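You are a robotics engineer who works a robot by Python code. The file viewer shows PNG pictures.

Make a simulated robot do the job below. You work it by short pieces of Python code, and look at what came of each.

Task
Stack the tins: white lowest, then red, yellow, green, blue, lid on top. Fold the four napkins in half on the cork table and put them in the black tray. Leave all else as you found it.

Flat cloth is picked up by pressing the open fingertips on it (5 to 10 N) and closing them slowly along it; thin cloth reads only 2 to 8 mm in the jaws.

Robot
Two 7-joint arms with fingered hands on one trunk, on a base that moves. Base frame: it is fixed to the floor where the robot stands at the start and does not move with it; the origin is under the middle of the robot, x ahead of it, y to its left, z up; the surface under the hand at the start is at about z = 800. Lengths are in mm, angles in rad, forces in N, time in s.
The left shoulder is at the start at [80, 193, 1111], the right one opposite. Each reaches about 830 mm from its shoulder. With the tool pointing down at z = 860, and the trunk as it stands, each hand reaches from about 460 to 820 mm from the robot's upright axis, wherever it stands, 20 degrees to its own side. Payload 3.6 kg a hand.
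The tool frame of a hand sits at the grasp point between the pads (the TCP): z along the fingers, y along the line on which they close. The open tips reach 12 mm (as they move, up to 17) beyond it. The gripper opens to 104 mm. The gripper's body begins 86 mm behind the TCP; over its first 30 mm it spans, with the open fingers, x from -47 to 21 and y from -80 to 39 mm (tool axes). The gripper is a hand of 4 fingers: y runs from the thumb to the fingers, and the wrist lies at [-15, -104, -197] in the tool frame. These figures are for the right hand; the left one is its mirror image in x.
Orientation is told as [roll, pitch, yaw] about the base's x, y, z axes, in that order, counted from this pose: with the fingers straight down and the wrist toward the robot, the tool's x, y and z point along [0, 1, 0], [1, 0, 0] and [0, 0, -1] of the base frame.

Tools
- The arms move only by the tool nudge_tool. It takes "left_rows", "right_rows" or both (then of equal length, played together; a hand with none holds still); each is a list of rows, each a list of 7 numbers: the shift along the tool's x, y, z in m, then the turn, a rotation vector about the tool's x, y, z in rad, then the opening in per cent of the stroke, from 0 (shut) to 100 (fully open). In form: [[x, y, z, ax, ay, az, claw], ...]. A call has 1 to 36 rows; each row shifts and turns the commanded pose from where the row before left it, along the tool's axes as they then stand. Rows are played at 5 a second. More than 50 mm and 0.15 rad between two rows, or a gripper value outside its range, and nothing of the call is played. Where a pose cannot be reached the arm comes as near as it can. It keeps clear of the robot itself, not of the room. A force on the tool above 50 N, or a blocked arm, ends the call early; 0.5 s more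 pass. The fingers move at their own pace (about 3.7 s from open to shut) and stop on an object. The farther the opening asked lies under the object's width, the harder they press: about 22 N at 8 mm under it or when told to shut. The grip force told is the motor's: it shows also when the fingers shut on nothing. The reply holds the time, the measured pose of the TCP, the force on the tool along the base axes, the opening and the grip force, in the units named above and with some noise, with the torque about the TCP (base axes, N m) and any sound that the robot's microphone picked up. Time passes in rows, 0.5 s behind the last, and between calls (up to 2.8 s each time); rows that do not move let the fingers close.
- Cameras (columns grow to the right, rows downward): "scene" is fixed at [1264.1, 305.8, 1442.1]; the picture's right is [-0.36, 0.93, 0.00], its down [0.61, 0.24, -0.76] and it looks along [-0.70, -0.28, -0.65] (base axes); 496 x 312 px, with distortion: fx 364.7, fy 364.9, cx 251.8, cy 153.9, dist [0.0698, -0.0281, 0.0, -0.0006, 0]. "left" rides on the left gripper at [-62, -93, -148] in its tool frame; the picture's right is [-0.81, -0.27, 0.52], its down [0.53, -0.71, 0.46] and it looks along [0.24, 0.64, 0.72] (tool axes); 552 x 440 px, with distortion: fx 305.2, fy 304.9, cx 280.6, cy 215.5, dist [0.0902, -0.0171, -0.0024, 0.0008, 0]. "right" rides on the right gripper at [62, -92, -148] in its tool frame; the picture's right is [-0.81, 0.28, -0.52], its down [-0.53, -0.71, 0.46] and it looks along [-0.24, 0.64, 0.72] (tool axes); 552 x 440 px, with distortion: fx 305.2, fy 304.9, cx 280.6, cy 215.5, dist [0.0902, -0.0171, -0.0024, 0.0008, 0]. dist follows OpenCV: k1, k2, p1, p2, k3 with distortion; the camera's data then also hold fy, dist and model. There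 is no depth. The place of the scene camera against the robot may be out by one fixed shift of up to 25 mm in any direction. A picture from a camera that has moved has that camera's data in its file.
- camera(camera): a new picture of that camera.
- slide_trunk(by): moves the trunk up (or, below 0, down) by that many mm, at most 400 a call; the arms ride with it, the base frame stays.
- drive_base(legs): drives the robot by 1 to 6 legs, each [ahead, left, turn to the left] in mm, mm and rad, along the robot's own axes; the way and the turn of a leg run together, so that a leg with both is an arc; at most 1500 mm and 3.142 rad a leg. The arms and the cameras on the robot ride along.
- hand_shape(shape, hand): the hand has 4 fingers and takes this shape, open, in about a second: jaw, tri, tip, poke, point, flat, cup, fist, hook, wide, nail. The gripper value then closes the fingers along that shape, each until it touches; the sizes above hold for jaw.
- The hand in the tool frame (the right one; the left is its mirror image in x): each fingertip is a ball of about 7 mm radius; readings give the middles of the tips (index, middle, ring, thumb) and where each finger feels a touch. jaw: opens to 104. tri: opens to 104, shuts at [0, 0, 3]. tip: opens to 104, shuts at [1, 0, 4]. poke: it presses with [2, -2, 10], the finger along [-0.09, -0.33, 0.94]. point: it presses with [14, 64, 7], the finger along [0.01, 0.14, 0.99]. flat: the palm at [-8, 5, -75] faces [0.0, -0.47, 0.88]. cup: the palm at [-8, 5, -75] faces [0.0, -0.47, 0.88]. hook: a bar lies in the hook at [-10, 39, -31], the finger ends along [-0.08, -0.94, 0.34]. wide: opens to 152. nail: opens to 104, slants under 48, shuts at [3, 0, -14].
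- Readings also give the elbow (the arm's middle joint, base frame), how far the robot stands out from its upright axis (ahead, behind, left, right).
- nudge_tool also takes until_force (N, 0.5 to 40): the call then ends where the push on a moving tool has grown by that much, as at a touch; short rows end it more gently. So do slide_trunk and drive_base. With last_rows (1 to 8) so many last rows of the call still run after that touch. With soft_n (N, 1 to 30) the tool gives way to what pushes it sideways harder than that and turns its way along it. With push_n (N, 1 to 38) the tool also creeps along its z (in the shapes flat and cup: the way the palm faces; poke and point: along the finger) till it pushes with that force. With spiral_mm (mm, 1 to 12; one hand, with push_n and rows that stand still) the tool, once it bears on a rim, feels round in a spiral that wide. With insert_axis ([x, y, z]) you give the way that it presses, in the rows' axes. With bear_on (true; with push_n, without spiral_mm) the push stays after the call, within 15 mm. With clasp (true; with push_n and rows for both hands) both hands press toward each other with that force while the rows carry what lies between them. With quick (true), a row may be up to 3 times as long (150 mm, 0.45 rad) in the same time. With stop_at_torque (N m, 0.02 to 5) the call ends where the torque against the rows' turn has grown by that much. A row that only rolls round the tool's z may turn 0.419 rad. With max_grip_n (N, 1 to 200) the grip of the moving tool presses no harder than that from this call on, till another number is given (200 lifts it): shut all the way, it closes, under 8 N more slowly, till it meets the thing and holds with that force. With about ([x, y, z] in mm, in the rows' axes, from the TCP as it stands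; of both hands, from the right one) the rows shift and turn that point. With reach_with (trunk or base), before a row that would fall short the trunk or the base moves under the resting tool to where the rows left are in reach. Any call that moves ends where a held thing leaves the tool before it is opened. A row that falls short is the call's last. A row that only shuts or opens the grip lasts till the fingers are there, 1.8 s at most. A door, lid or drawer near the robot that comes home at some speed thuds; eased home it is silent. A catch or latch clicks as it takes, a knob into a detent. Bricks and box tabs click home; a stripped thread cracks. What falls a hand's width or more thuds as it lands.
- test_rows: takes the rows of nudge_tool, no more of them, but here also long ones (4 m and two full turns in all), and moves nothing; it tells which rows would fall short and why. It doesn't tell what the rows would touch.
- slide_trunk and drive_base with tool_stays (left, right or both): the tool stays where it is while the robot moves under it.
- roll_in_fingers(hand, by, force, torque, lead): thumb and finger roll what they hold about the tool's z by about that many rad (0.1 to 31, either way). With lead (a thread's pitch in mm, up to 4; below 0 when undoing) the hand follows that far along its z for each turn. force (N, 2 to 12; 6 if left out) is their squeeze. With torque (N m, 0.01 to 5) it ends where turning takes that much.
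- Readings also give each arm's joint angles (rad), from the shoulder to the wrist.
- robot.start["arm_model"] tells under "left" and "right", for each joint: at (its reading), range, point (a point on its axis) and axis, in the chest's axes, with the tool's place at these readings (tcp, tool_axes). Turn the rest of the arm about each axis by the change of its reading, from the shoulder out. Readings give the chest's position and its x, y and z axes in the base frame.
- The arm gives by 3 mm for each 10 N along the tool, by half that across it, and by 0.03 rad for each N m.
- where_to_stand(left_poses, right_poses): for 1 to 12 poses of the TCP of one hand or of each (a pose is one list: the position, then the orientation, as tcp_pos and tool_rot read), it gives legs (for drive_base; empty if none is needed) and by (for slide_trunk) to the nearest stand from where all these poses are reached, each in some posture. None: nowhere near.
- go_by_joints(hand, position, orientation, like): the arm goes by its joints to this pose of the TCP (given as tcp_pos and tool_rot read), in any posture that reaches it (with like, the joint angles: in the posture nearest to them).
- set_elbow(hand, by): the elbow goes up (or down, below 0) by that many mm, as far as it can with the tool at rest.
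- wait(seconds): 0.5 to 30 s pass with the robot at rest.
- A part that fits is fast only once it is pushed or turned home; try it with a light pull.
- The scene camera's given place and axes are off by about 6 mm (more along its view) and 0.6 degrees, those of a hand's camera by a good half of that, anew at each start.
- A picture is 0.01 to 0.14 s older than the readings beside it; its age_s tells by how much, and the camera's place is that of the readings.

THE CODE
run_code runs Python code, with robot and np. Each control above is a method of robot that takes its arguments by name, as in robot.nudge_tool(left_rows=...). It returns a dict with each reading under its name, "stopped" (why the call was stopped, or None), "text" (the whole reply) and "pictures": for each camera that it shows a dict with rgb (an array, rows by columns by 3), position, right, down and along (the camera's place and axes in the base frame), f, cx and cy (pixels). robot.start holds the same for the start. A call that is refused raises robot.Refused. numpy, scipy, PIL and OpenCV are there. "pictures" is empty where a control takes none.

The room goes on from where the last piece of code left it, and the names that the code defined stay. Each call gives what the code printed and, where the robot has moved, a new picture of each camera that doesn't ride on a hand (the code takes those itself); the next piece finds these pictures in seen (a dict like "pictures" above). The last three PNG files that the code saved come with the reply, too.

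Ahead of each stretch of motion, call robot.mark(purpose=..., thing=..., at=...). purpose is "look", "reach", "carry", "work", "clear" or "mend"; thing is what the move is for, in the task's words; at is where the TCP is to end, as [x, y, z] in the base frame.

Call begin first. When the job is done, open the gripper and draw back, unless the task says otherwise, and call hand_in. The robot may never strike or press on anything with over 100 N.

Request:
begin()

```text
The code runs in /workdir/runs/start0.
time_s: 0.0
left_tcp_pos: [465.5, 144.8, 966.7]
left_tool_rot: [0.0, 0.0, 0.0]
left_ft_force: [0.0, 0.0, 0.0]
left_torque: [0.0, 0.0, 0.0]
left_grip_width: 103.9
left_grasp_force: 0.2
left_shape: jaw
left_fingertips: [[-5.5, 58.1, 2.7], [11.3, 59.3, 3.6], [26.9, 60.0, -0.5], [0.7, -58.3, 1.9]]
left_joint angles: [1.871, 0.913, -1.068, 2.344, 1.019, -1.73, 1.248]
left_elbow: [288.0, 424.0, 1070.0]
right_tcp_pos: [421.4, -224.7, 932.2]
right_tool_rot: [0.0, 0.002, 0.002]
right_ft_force: [0.0, 0.0, 0.0]
right_torque: [0.0, 0.0, 0.0]
right_grip_width: 103.6
right_grasp_force: 0.0
right_shape: jaw
right_fingertips: [[5.2, 58.2, 2.4], [-11.5, 58.9, 3.9], [-28.1, 59.4, -0.5], [0.1, -58.9, 1.5]]
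right_joint angles: [1.023, 0.785, -0.134, 2.512, 0.815, -1.984, 0.752]
right_elbow: [206.0, -410.0, 924.0]
trunk travel left (down, up): [-343.0, 193.0]
robot x, y, heading: [-0.1, 0.3, 0.001]
stands out: [540.0, 280.0, 500.0, 490.0]
chest position: [63.1, -0.0, 1121.4]
chest axes: [[0.8478, 0.0, -0.5302], [0.0, 1.0, 0.0], [0.5302, 0.0, 0.8478]]
at 0 s; pictures: scene
```

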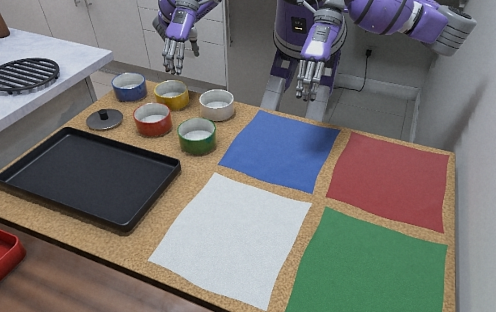

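```python
import numpy as np, cv2
from PIL import Image
print(robot.start.keys())
print({k:(v if k!='rgb' else v.shape) for k,v in robot.start['pictures']['scene'].items()})
print(robot.start['arm_model'])
def save(p,name,s=2):
    im=Image.fromarray(p['rgb']); im=im.resize((int(im.width*s),int(im.height*s)),Image.LANCZOS); im.save(name)
P0={}
for c in ['scene','left','right']:
    r=robot.camera(camera=c); P0[c]=r['pictures'][c]
    print(r['text'])
    print({k:(v if k!='rgb' else v.shape) for k,v in P0[c].items()})
save(P0['scene'],'scene.png',3);save(P0['left'],'l.png');save(P0['right'],'r.png')
```

```text
dict_keys(['stopped', 'text', 'time_s', 'left_tcp_pos', 'left_tool_rot', 'left_ft_force', 'left_torque', 'left_grip_width', 'left_grasp_force', 'left_shape', 'left_fingertips', 'left_joint angles', 'left_elbow', 'right_tcp_pos', 'right_tool_rot', 'right_ft_force', 'right_torque', 'right_grip_width', 'right_grasp_force', 'right_shape', 'right_fingertips', 'right_joint angles', 'right_elbow', 'trunk travel left (down, up)', 'robot x, y, heading', 'stands out', 'chest position', 'chest axes', 'pictures', 'arm_model'])
{'position': array([1264.1,  305.8, 1442.1]), 'right': array([-0.3639,  0.9314,  0.    ]), 'down': array([ 0.6099,  0.2383, -0.7558]), 'along': array([-0.7039, -0.275 , -0.6549]), 'f': 364.7, 'cx': 251.8, 'cy': 153.9, 'fy': 364.9, 'dist': array([ 0.0698, -0.0281,  0.    , -0.0006,  0.    ]), 'model': 'radial', 'age_s': 0.12, 'rgb': (312, 496, 3)}
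{'left': {'at': [1.87099, 0.91228, -1.06832, 2.34328, 1.01945, -1.73032, 1.24791], 'range': [[-1.15192, 2.96706], [-0.40143, 2.56563], [-2.56563, 2.56563], [0.03491, 2.51327], [-2.86234, 2.86234], [-2.00713, 2.00713], [-3.00197, 3.00197]], 'point': [[20.0, 124.6, 0.0], [20.0, 192.6, 0.0], [74.7, 266.6, 16.9], [217.5, 423.7, 75.8], [237.0, 343.1, 125.4], [230.0, 159.8, 194.0], [281.4, 159.8, 174.3]], 'axis': [[0.0, -1.0, 0.0], [-0.2957, 0.0, 0.9553], [-0.5846, -0.7909, -0.1809], [0.623, -0.2947, -0.7245], [0.0357, 0.936, -0.3501], [-0.3393, -0.3181, -0.8853], [-0.9337, -0.0003, 0.358]], 'slides': [False, False, False, False, False, False, False], 'tcp': [423.2, 144.8, 82.1], 'tool_axes': [[-0.0005, 1.0, -0.0006], [0.8478, 0.0008, 0.5303], [0.5303, -0.0002, -0.8478]]}, 'right': {'at': [1.02329, 0.78522, -0.13439, 2.51066, 0.81472, -1.98444, 0.75276], 'range': [[-1.15192, 2.96706], [-0.40143, 2.56563], [-2.56563, 2.56563], [0.03491, 2.51327], [-2.86234, 2.86234], [-2.00713, 2.00713], [-3.00197, 3.00197]], 'point': [[20.0, -124.6, 0.0], [20.0, -192.6, 0.0], [76.5, -258.8, -34.5], [225.8, -410.4, -91.6], [237.7, -362.6, -8.5], [211.2, -239.8, 141.8], [262.5, -239.8, 122.0]], 'axis': [[0.0, -1.0, 0.0], [-0.5206, 0.0, -0.8538], [0.6038, -0.707, -0.3682], [-0.5284, -0.7008, 0.4792], [-0.1355, 0.6268, 0.7673], [0.2472, -0.7286, 0.6388], [0.933, 0.001, -0.3599]], 'slides': [False, False, False, False, False, False, False], 'tcp': [404.1, -224.7, 29.5], 'tool_axes': [[-0.0016, 1.0, -0.0013], [0.8489, 0.002, 0.5285], [0.5285, -0.0003, -0.8489]]}}
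taken
{'position': array([1264.1,  305.8, 1442.1]), 'right': array([-0.3639,  0.9314,  0.    ]), 'down': array([ 0.6099,  0.2383, -0.7558]), 'along': array([-0.7039, -0.275 , -0.6549]), 'f': 364.7, 'cx': 251.8, 'cy': 153.9, 'fy': 364.9, 'dist': array([ 0.0698, -0.0281,  0.    , -0.0006,  0.    ]), 'model': 'radial', 'age_s': 0.12, 'rgb': (312, 496, 3)}
taken
{'position': array([ 372.2,   82.8, 1114.5]), 'right': array([-0.2759, -0.8111, -0.5156]), 'down': array([-0.7129,  0.5325, -0.4562]), 'along': array([ 0.6447,  0.2418, -0.7252]), 'f': 305.2, 'cx': 280.6, 'cy': 215.5, 'fy': 304.9, 'dist': array([ 0.0902, -0.0171, -0.0024,  0.0008,  0.    ]), 'model': 'radial', 'age_s': 0.103, 'rgb': (440, 552, 3)}
taken
{'position': array([ 329.4, -163. , 1079.4]), 'right': array([ 0.2768, -0.8091,  0.5184]), 'down': array([-0.7141, -0.5342, -0.4525]), 'along': array([ 0.6431, -0.2449, -0.7256]), 'f': 305.2, 'cx': 280.6, 'cy': 215.5, 'fy': 304.9, 'dist': array([ 0.0902, -0.0171, -0.0024,  0.0008,  0.    ]), 'model': 'radial', 'age_s': 0.12, 'rgb': (440, 552, 3)}
at 0 s; pictures: scene.png, l.png, r.png
```

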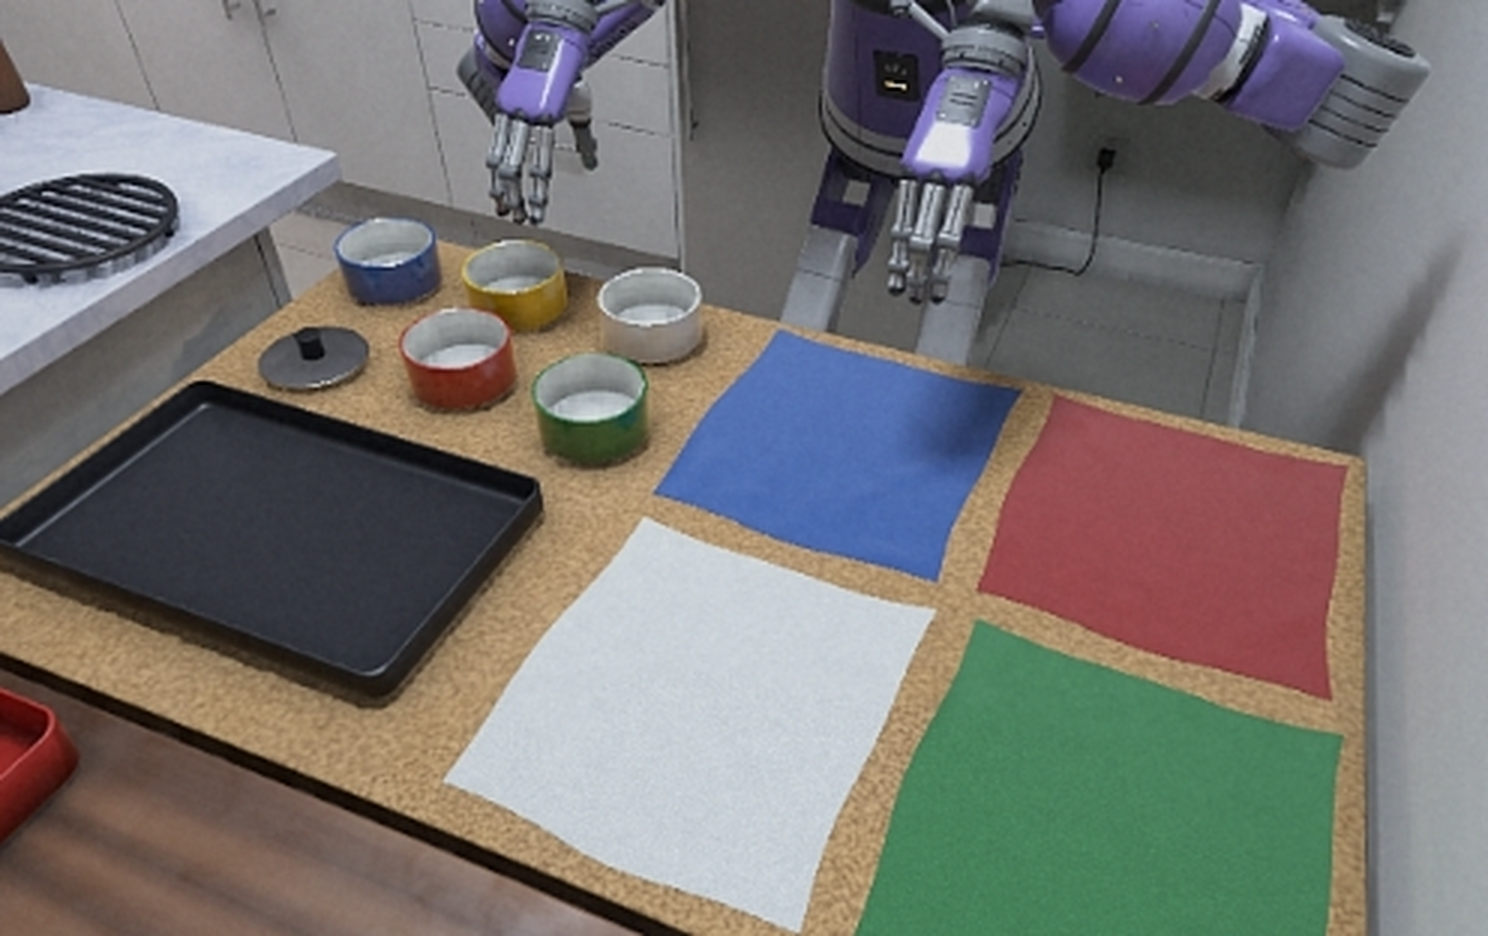

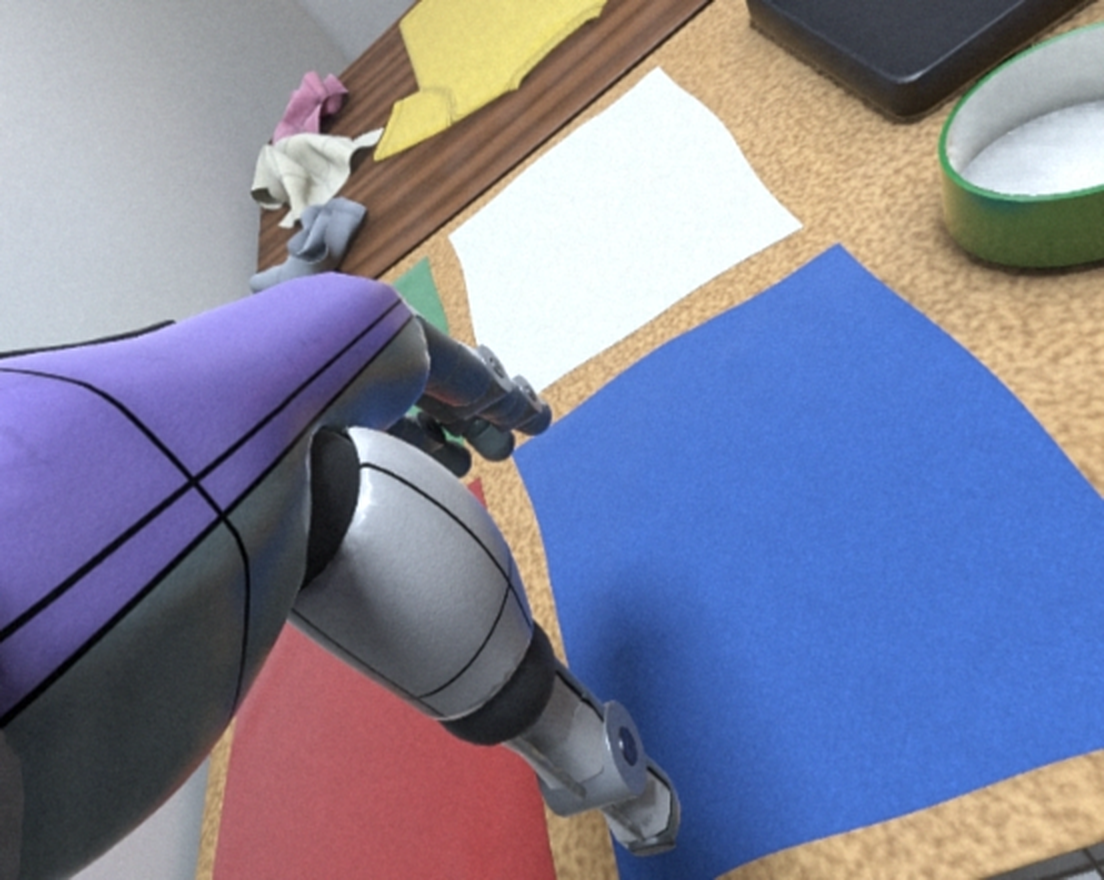

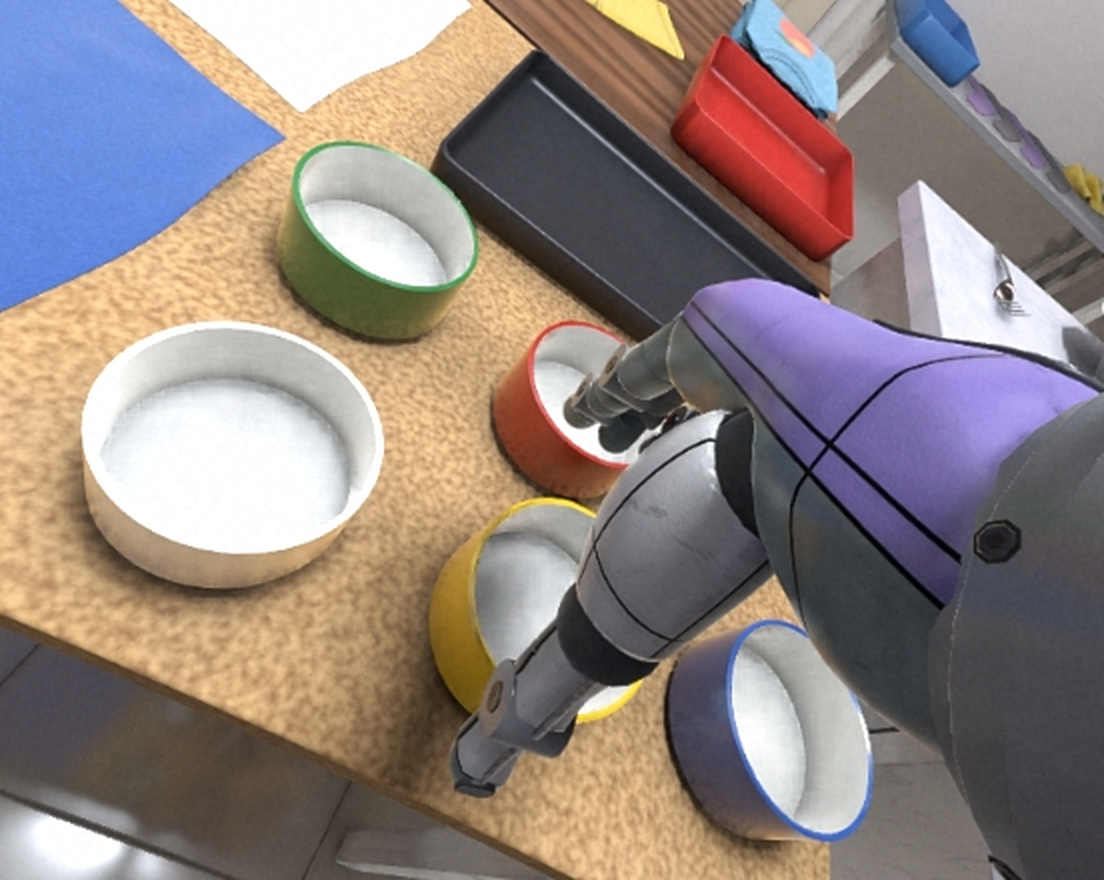

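```python
from scipy.optimize import least_squares
from scipy.spatial.transform import Rotation as Rot
def KD(p): return np.array([[p['f'],0,p['cx']],[0,p['fy'],p['cy']],[0,0,1.]]),np.array(p['dist'],float)
def CR(p):
    R=np.array([p['right'],p['down'],p['along']],float)
    U,S,Vt=np.linalg.svd(R); return U@Vt
def proj(p,X):
    X=np.asarray(X,float); sh=X.shape[:-1]
    Y=(X.reshape(-1,3)-p['position'])@CR(p).T
    z=np.maximum(Y[:,2],1e-3)
    x=Y[:,0]/z;y=Y[:,1]/z
    k1,k2,p1,p2,k3=p['dist']; r2=x*x+y*y
    rad=1+k1*r2+k2*r2*r2+k3*r2**3
    xd=x*rad+2*p1*x*y+p2*(r2+2*x*x); yd=y*rad+p1*(r2+2*y*y)+2*p2*x*y
    uv=np.stack([p['f']*xd+p['cx'],p['fy']*yd+p['cy']],-1)
    uv[(r2>2.6)|(Y[:,2]<=0)]=-9999
    return uv.reshape(sh+(2,))
def ray(p,uv):
    K,D=KD(p); uv=np.asarray(uv,float)
    n=cv2.undistortPoints(uv.reshape(-1,1,2),K,D).reshape(-1,2)
    d=np.c_[n,np.ones(len(n))]@CR(p)
    d/=np.linalg.norm(d,axis=1,keepdims=True)
    return d.reshape(uv.shape[:-1]+(3,))
def onz(p,uv,z):
    d=ray(p,uv); t=(z-p['position'][2])/d[...,2]
    return p['position']+d*t[...,None]
def tri(obs):
    A=np.zeros((3,3));b=np.zeros(3)
    for p,uv in obs:
        d=ray(p,uv);M=np.eye(3)-np.outer(d,d);A+=M;b+=M@p['position']
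    X=np.linalg.solve(A,b)
    return X,[np.round(proj(p,X)-uv,1) for p,uv in obs]
def ortho(p,z,x0,x1,y0,y1,s=1.0,grid=50):
    xs=np.arange(x1,x0,-1/s);ys=np.arange(y1,y0,-1/s)
    Y,X=np.meshgrid(ys,xs)
    uv=proj(p,np.stack([X,Y,np.full_like(X,z)],-1)).astype(np.float32)
    im=cv2.remap(p['rgb'],uv[...,0],uv[...,1],cv2.INTER_CUBIC)
    im=np.ascontiguousarray(im)
    if grid:
        ov=im.copy()
        for x in range(int(np.ceil(x0/grid))*grid,int(x1)+1,grid):
            r=int(round((x1-x)*s));cv2.line(ov,(0,r),(im.shape[1],r),(0,255,255),1)
        for y in range(int(np.ceil(y0/grid))*grid,int(y1)+1,grid):
            c=int(round((y1-y)*s));cv2.line(ov,(c,0),(c,im.shape[0]),(0,255,255),1)
        im=cv2.addWeighted(im,0.7,ov,0.3,0)
        for x in range(int(np.ceil(x0/grid))*grid,int(x1)+1,grid):
            r=int(round((x1-x)*s));cv2.putText(im,str(x),(2,r-2),0,0.4,(255,0,255),1)
        for y in range(int(np.ceil(y0/grid))*grid,int(y1)+1,grid):
            c=int(round((y1-y)*s));cv2.putText(im,str(y),(c+2,12),0,0.4,(255,0,255),1)
    return im
for c in P0: Image.fromarray(ortho(P0[c],800,250,1050,-550,550,1.2)).save('o_'+c+'.png')
def up(u,v,s): return np.array([(u+.5)/s-.5,(v+.5)/s-.5])
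S,L,R=P0['scene'],P0['left'],P0['right']
print('blue far right',tri([(L,up(837,243,2)),(R,up(287,138,2))]),onz(S,up(654,492,3),800))
print('white near right',tri([(L,up(803,226,2)),(R,up(303,111,2))]),onz(S,up(644,517,3),800))
print('white far right',tri([(L,up(658,67,2)),(R,up(471,6,2))]),onz(S,up(443,780,3),800))
```

```text
blue far right (array([662.39170738, -25.2585696 , 792.12538974]), [array([0.3, 1. ]), array([ 0.8, -0.8])]) [642.42112138 -32.58043306 800.        ]
white near right (array([691.27579995, -18.84201127, 793.02278753]), [array([0.3, 0.9]), array([ 0.6, -0.7])]) [673.87492874 -26.97986057 800.        ]
white far right (array([971.50651122, -28.78150818, 789.69926726]), [array([1. , 2.9]), array([ 1.8, -2.4])]) [950.26311449 -40.85396367 800.        ]
at 0 s; pictures: o_scene.png, o_left.png, o_right.png
```

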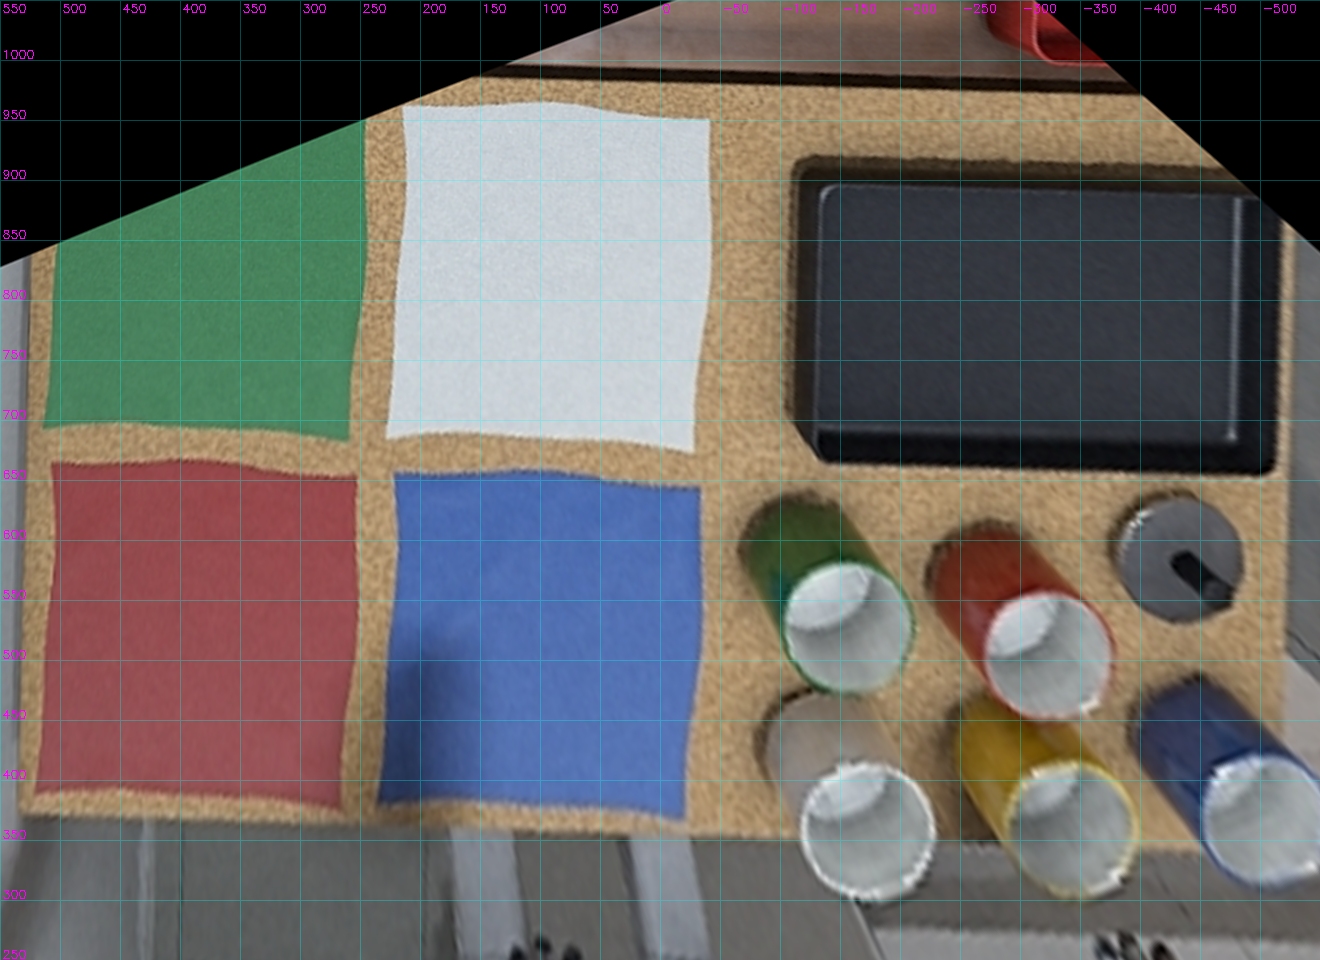

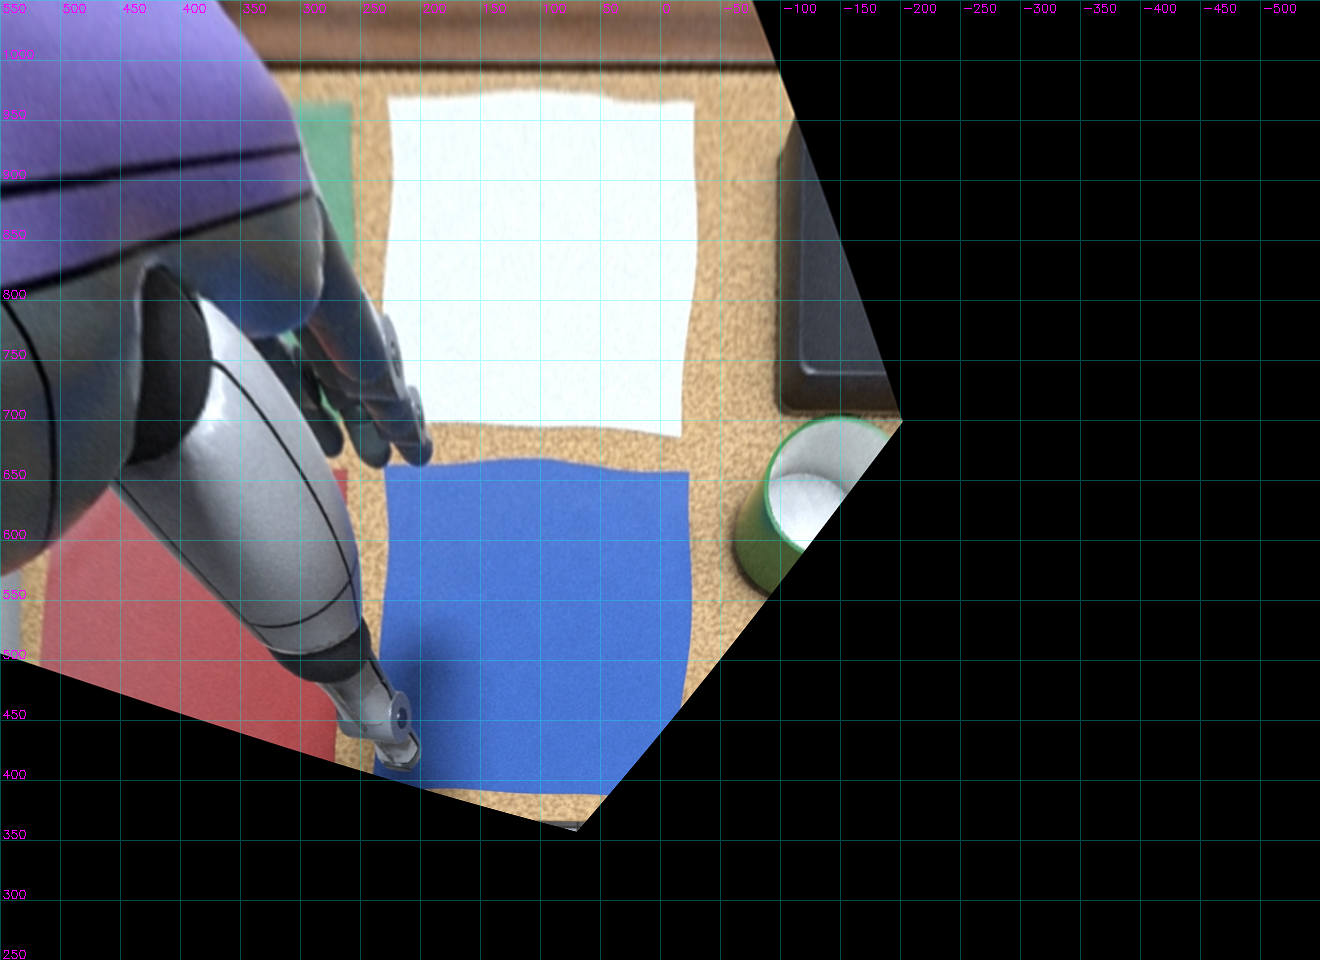

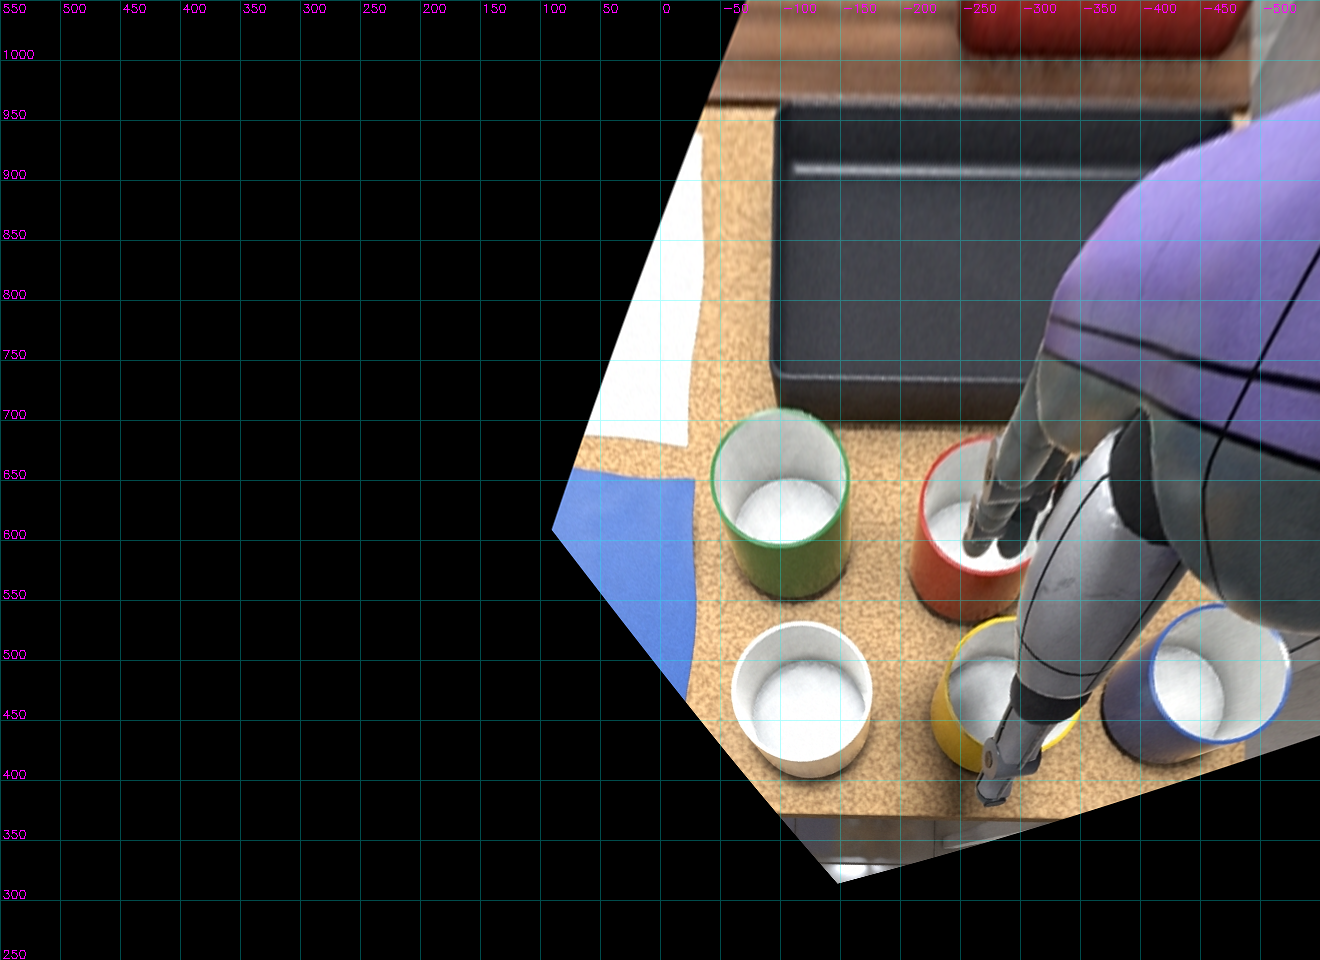

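```python
def avgpic(c,n=6):
    ps=[robot.camera(camera=c)['pictures'][c] for i in range(n)]
    p=dict(ps[-1]); p['rgb']=np.clip(np.mean([q['rgb'].astype(float) for q in ps],0)+.5,0,255).astype(np.uint8)
    p['position']=np.mean([q['position'] for q in ps],0)
    for k in ['right','down','along']: p[k]=np.mean([q[k] for q in ps],0)
    return p
def crop(p,u0,v0,u1,v1,s,name,pts=None,curves=None):
    im=cv2.resize(p['rgb'][v0:v1,u0:u1],None,fx=s,fy=s,interpolation=cv2.INTER_CUBIC)
    im=np.ascontiguousarray(im)
    T=lambda q:((np.asarray(q)-[u0,v0]+.5)*s-.5)
    if pts is not None:
        for q in pts:
            a=T(q); cv2.drawMarker(im,(int(round(a[0])),int(round(a[1]))),(255,0,255),cv2.MARKER_CROSS,9,1)
    if curves is not None:
        for c in curves:
            for a in T(c):
                if abs(a[0])<1e4: cv2.circle(im,(int(round(a[0])),int(round(a[1]))),1,(255,0,255),-1)
    Image.fromarray(im).save(name)
S=avgpic('scene',10);L=avgpic('left');R=avgpic('right')
crop(S,70,50,250,170,8,'a.png')
crop(S,140,0,360,120,6,'b.png')
crop(R,20,50,290,320,4,'c.png')
print(robot.camera(camera='scene').keys())
```

```text
dict_keys(['stopped', 'text', 'taken', 'pictures'])
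at 0 s; pictures: a.png, b.png, c.png
```

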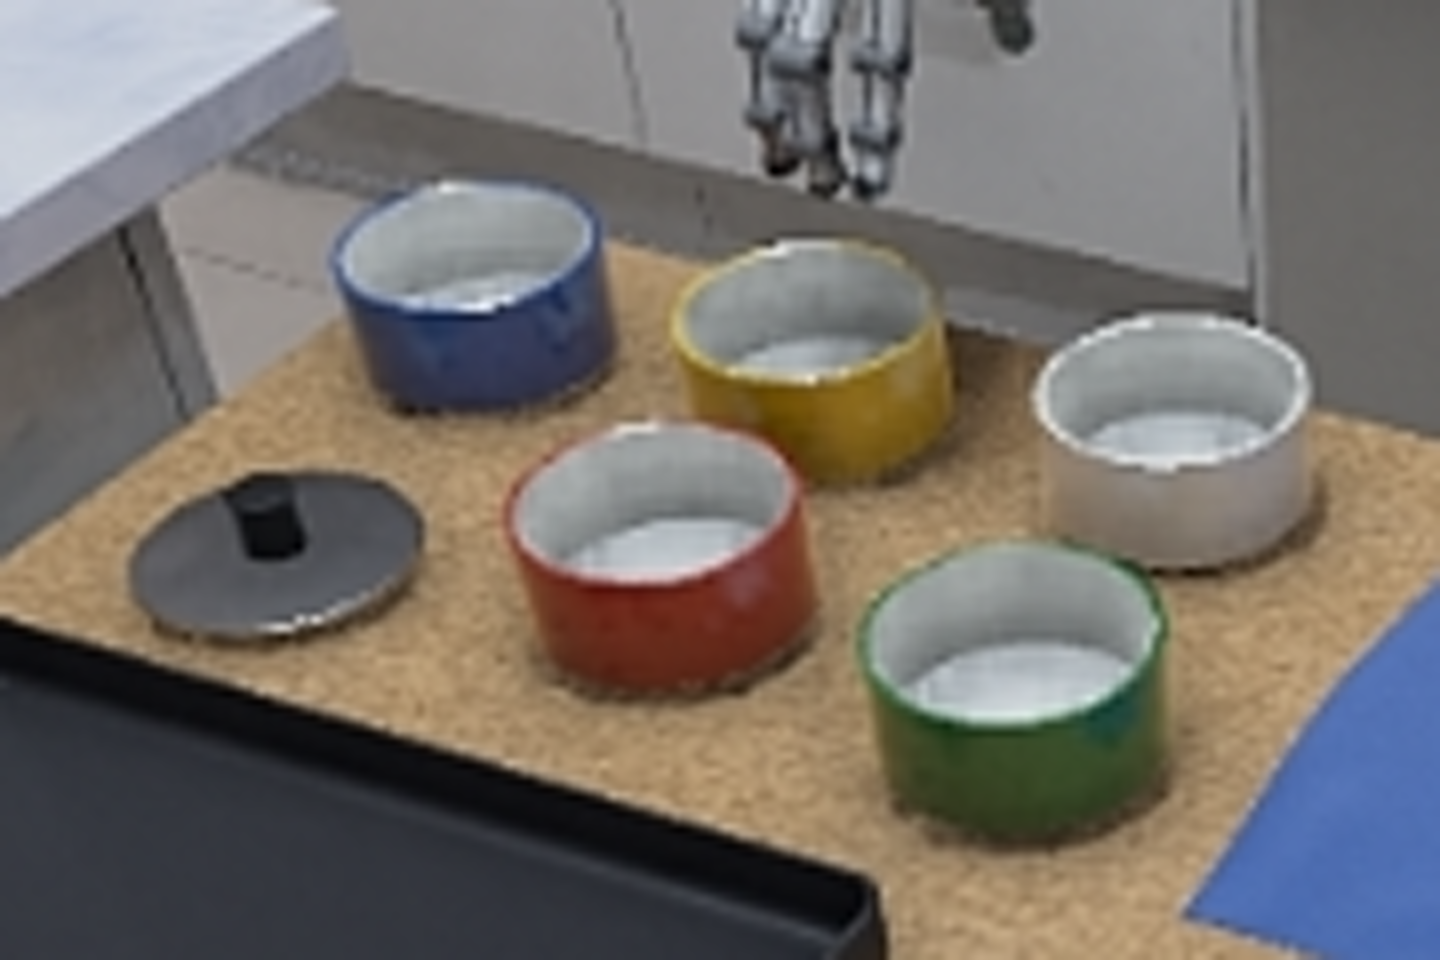

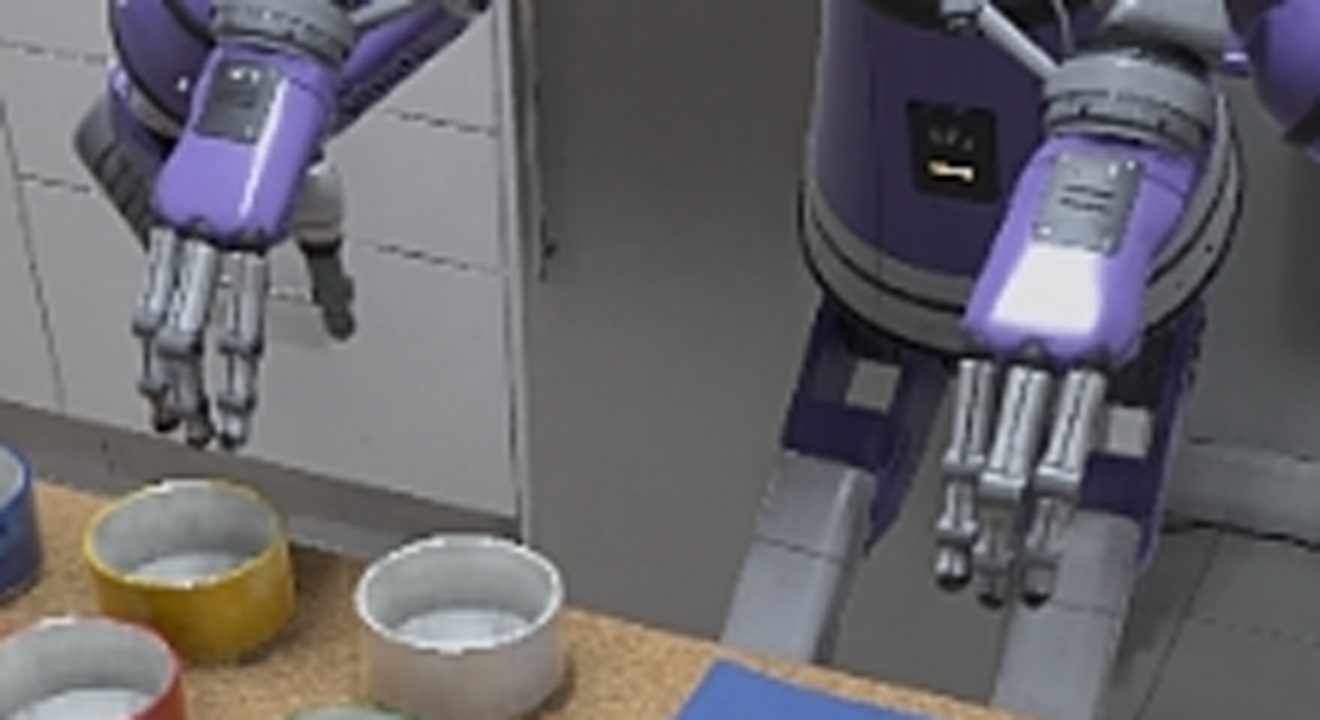

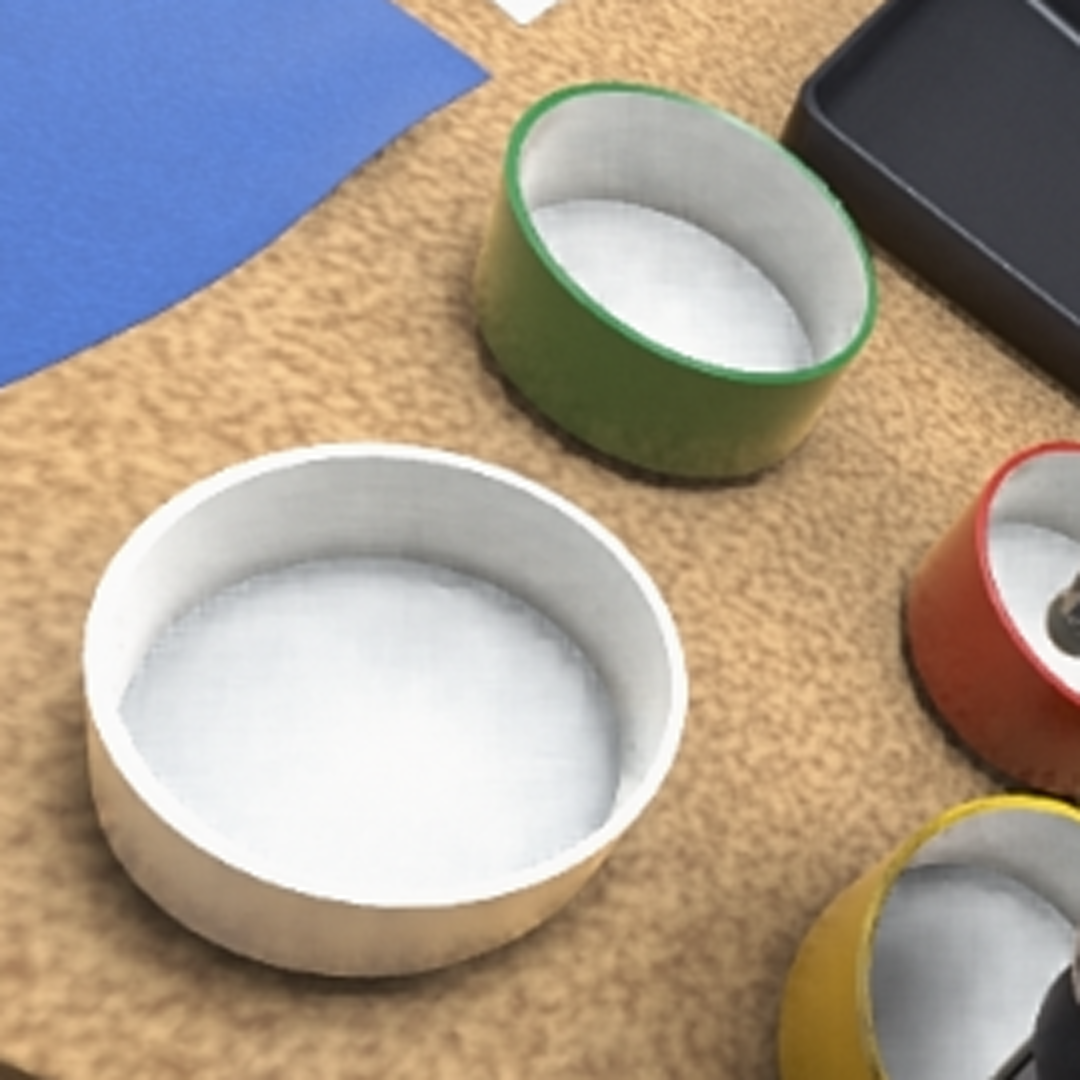

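```python
def cu(u0,v0,s,pts): return (np.array(pts,float)+.5)/s-.5+[u0,v0]
R0=np.array([[0,1,0],[1,0,0],[0,0,-1.]]).T
def rpy2R(r): return Rot.from_euler('xyz',r).as_matrix()@R0
def R2rpy(M): return Rot.from_matrix(M@R0.T).as_euler('xyz')
def adj(p,d):
    # d: shift (cam axes, mm), rotation (cam axes, rad)
    q=dict(p); C=CR(p); q['position']=p['position']+C.T@d[:3]
    C2=Rot.from_rotvec(d[3:6]).as_matrix().T@C
    q['right'],q['down'],q['along']=C2; return q
def circ(c,r,z,n=90,a0=0,a1=2*np.pi):
    a=np.linspace(a0,a1,n); return np.c_[c[0]+r*np.cos(a),c[1]+r*np.sin(a),np.full(n,z)]
def cres(p,uv,c,r,z):
    X=onz(p,uv,z); d=X[:,:2]-c; n=d/np.linalg.norm(d,axis=1,keepdims=True)
    Y=np.c_[c+n*r,np.full(len(n),z)]; T=np.c_[-n[:,1],n[:,0],np.zeros(len(n))]
    a=proj(p,Y); t=proj(p,Y+T*.5)-a; t/=np.linalg.norm(t,axis=1,keepdims=True)+1e-9
    e=uv-a; return e[:,0]*t[:,1]-e[:,1]*t[:,0]
st=robot.start
def tipsW(r,h):
    return np.array(r[h+'_tcp_pos'])+np.array(r[h+'_fingertips'])@rpy2R(r[h+'_tool_rot']).T
crop(S,140,0,360,120,6,'a.png',pts=list(proj(S,tipsW(st,'left')))+list(proj(S,tipsW(st,'right'))))
crop(R,200,150,400,420,4,'b.png',pts=list(proj(R,tipsW(st,'right'))))
crop(L,180,150,380,440,4,'c.png',pts=list(proj(L,tipsW(st,'left'))))
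```

```text
at 0 s; pictures: a.png, b.png, c.png
```

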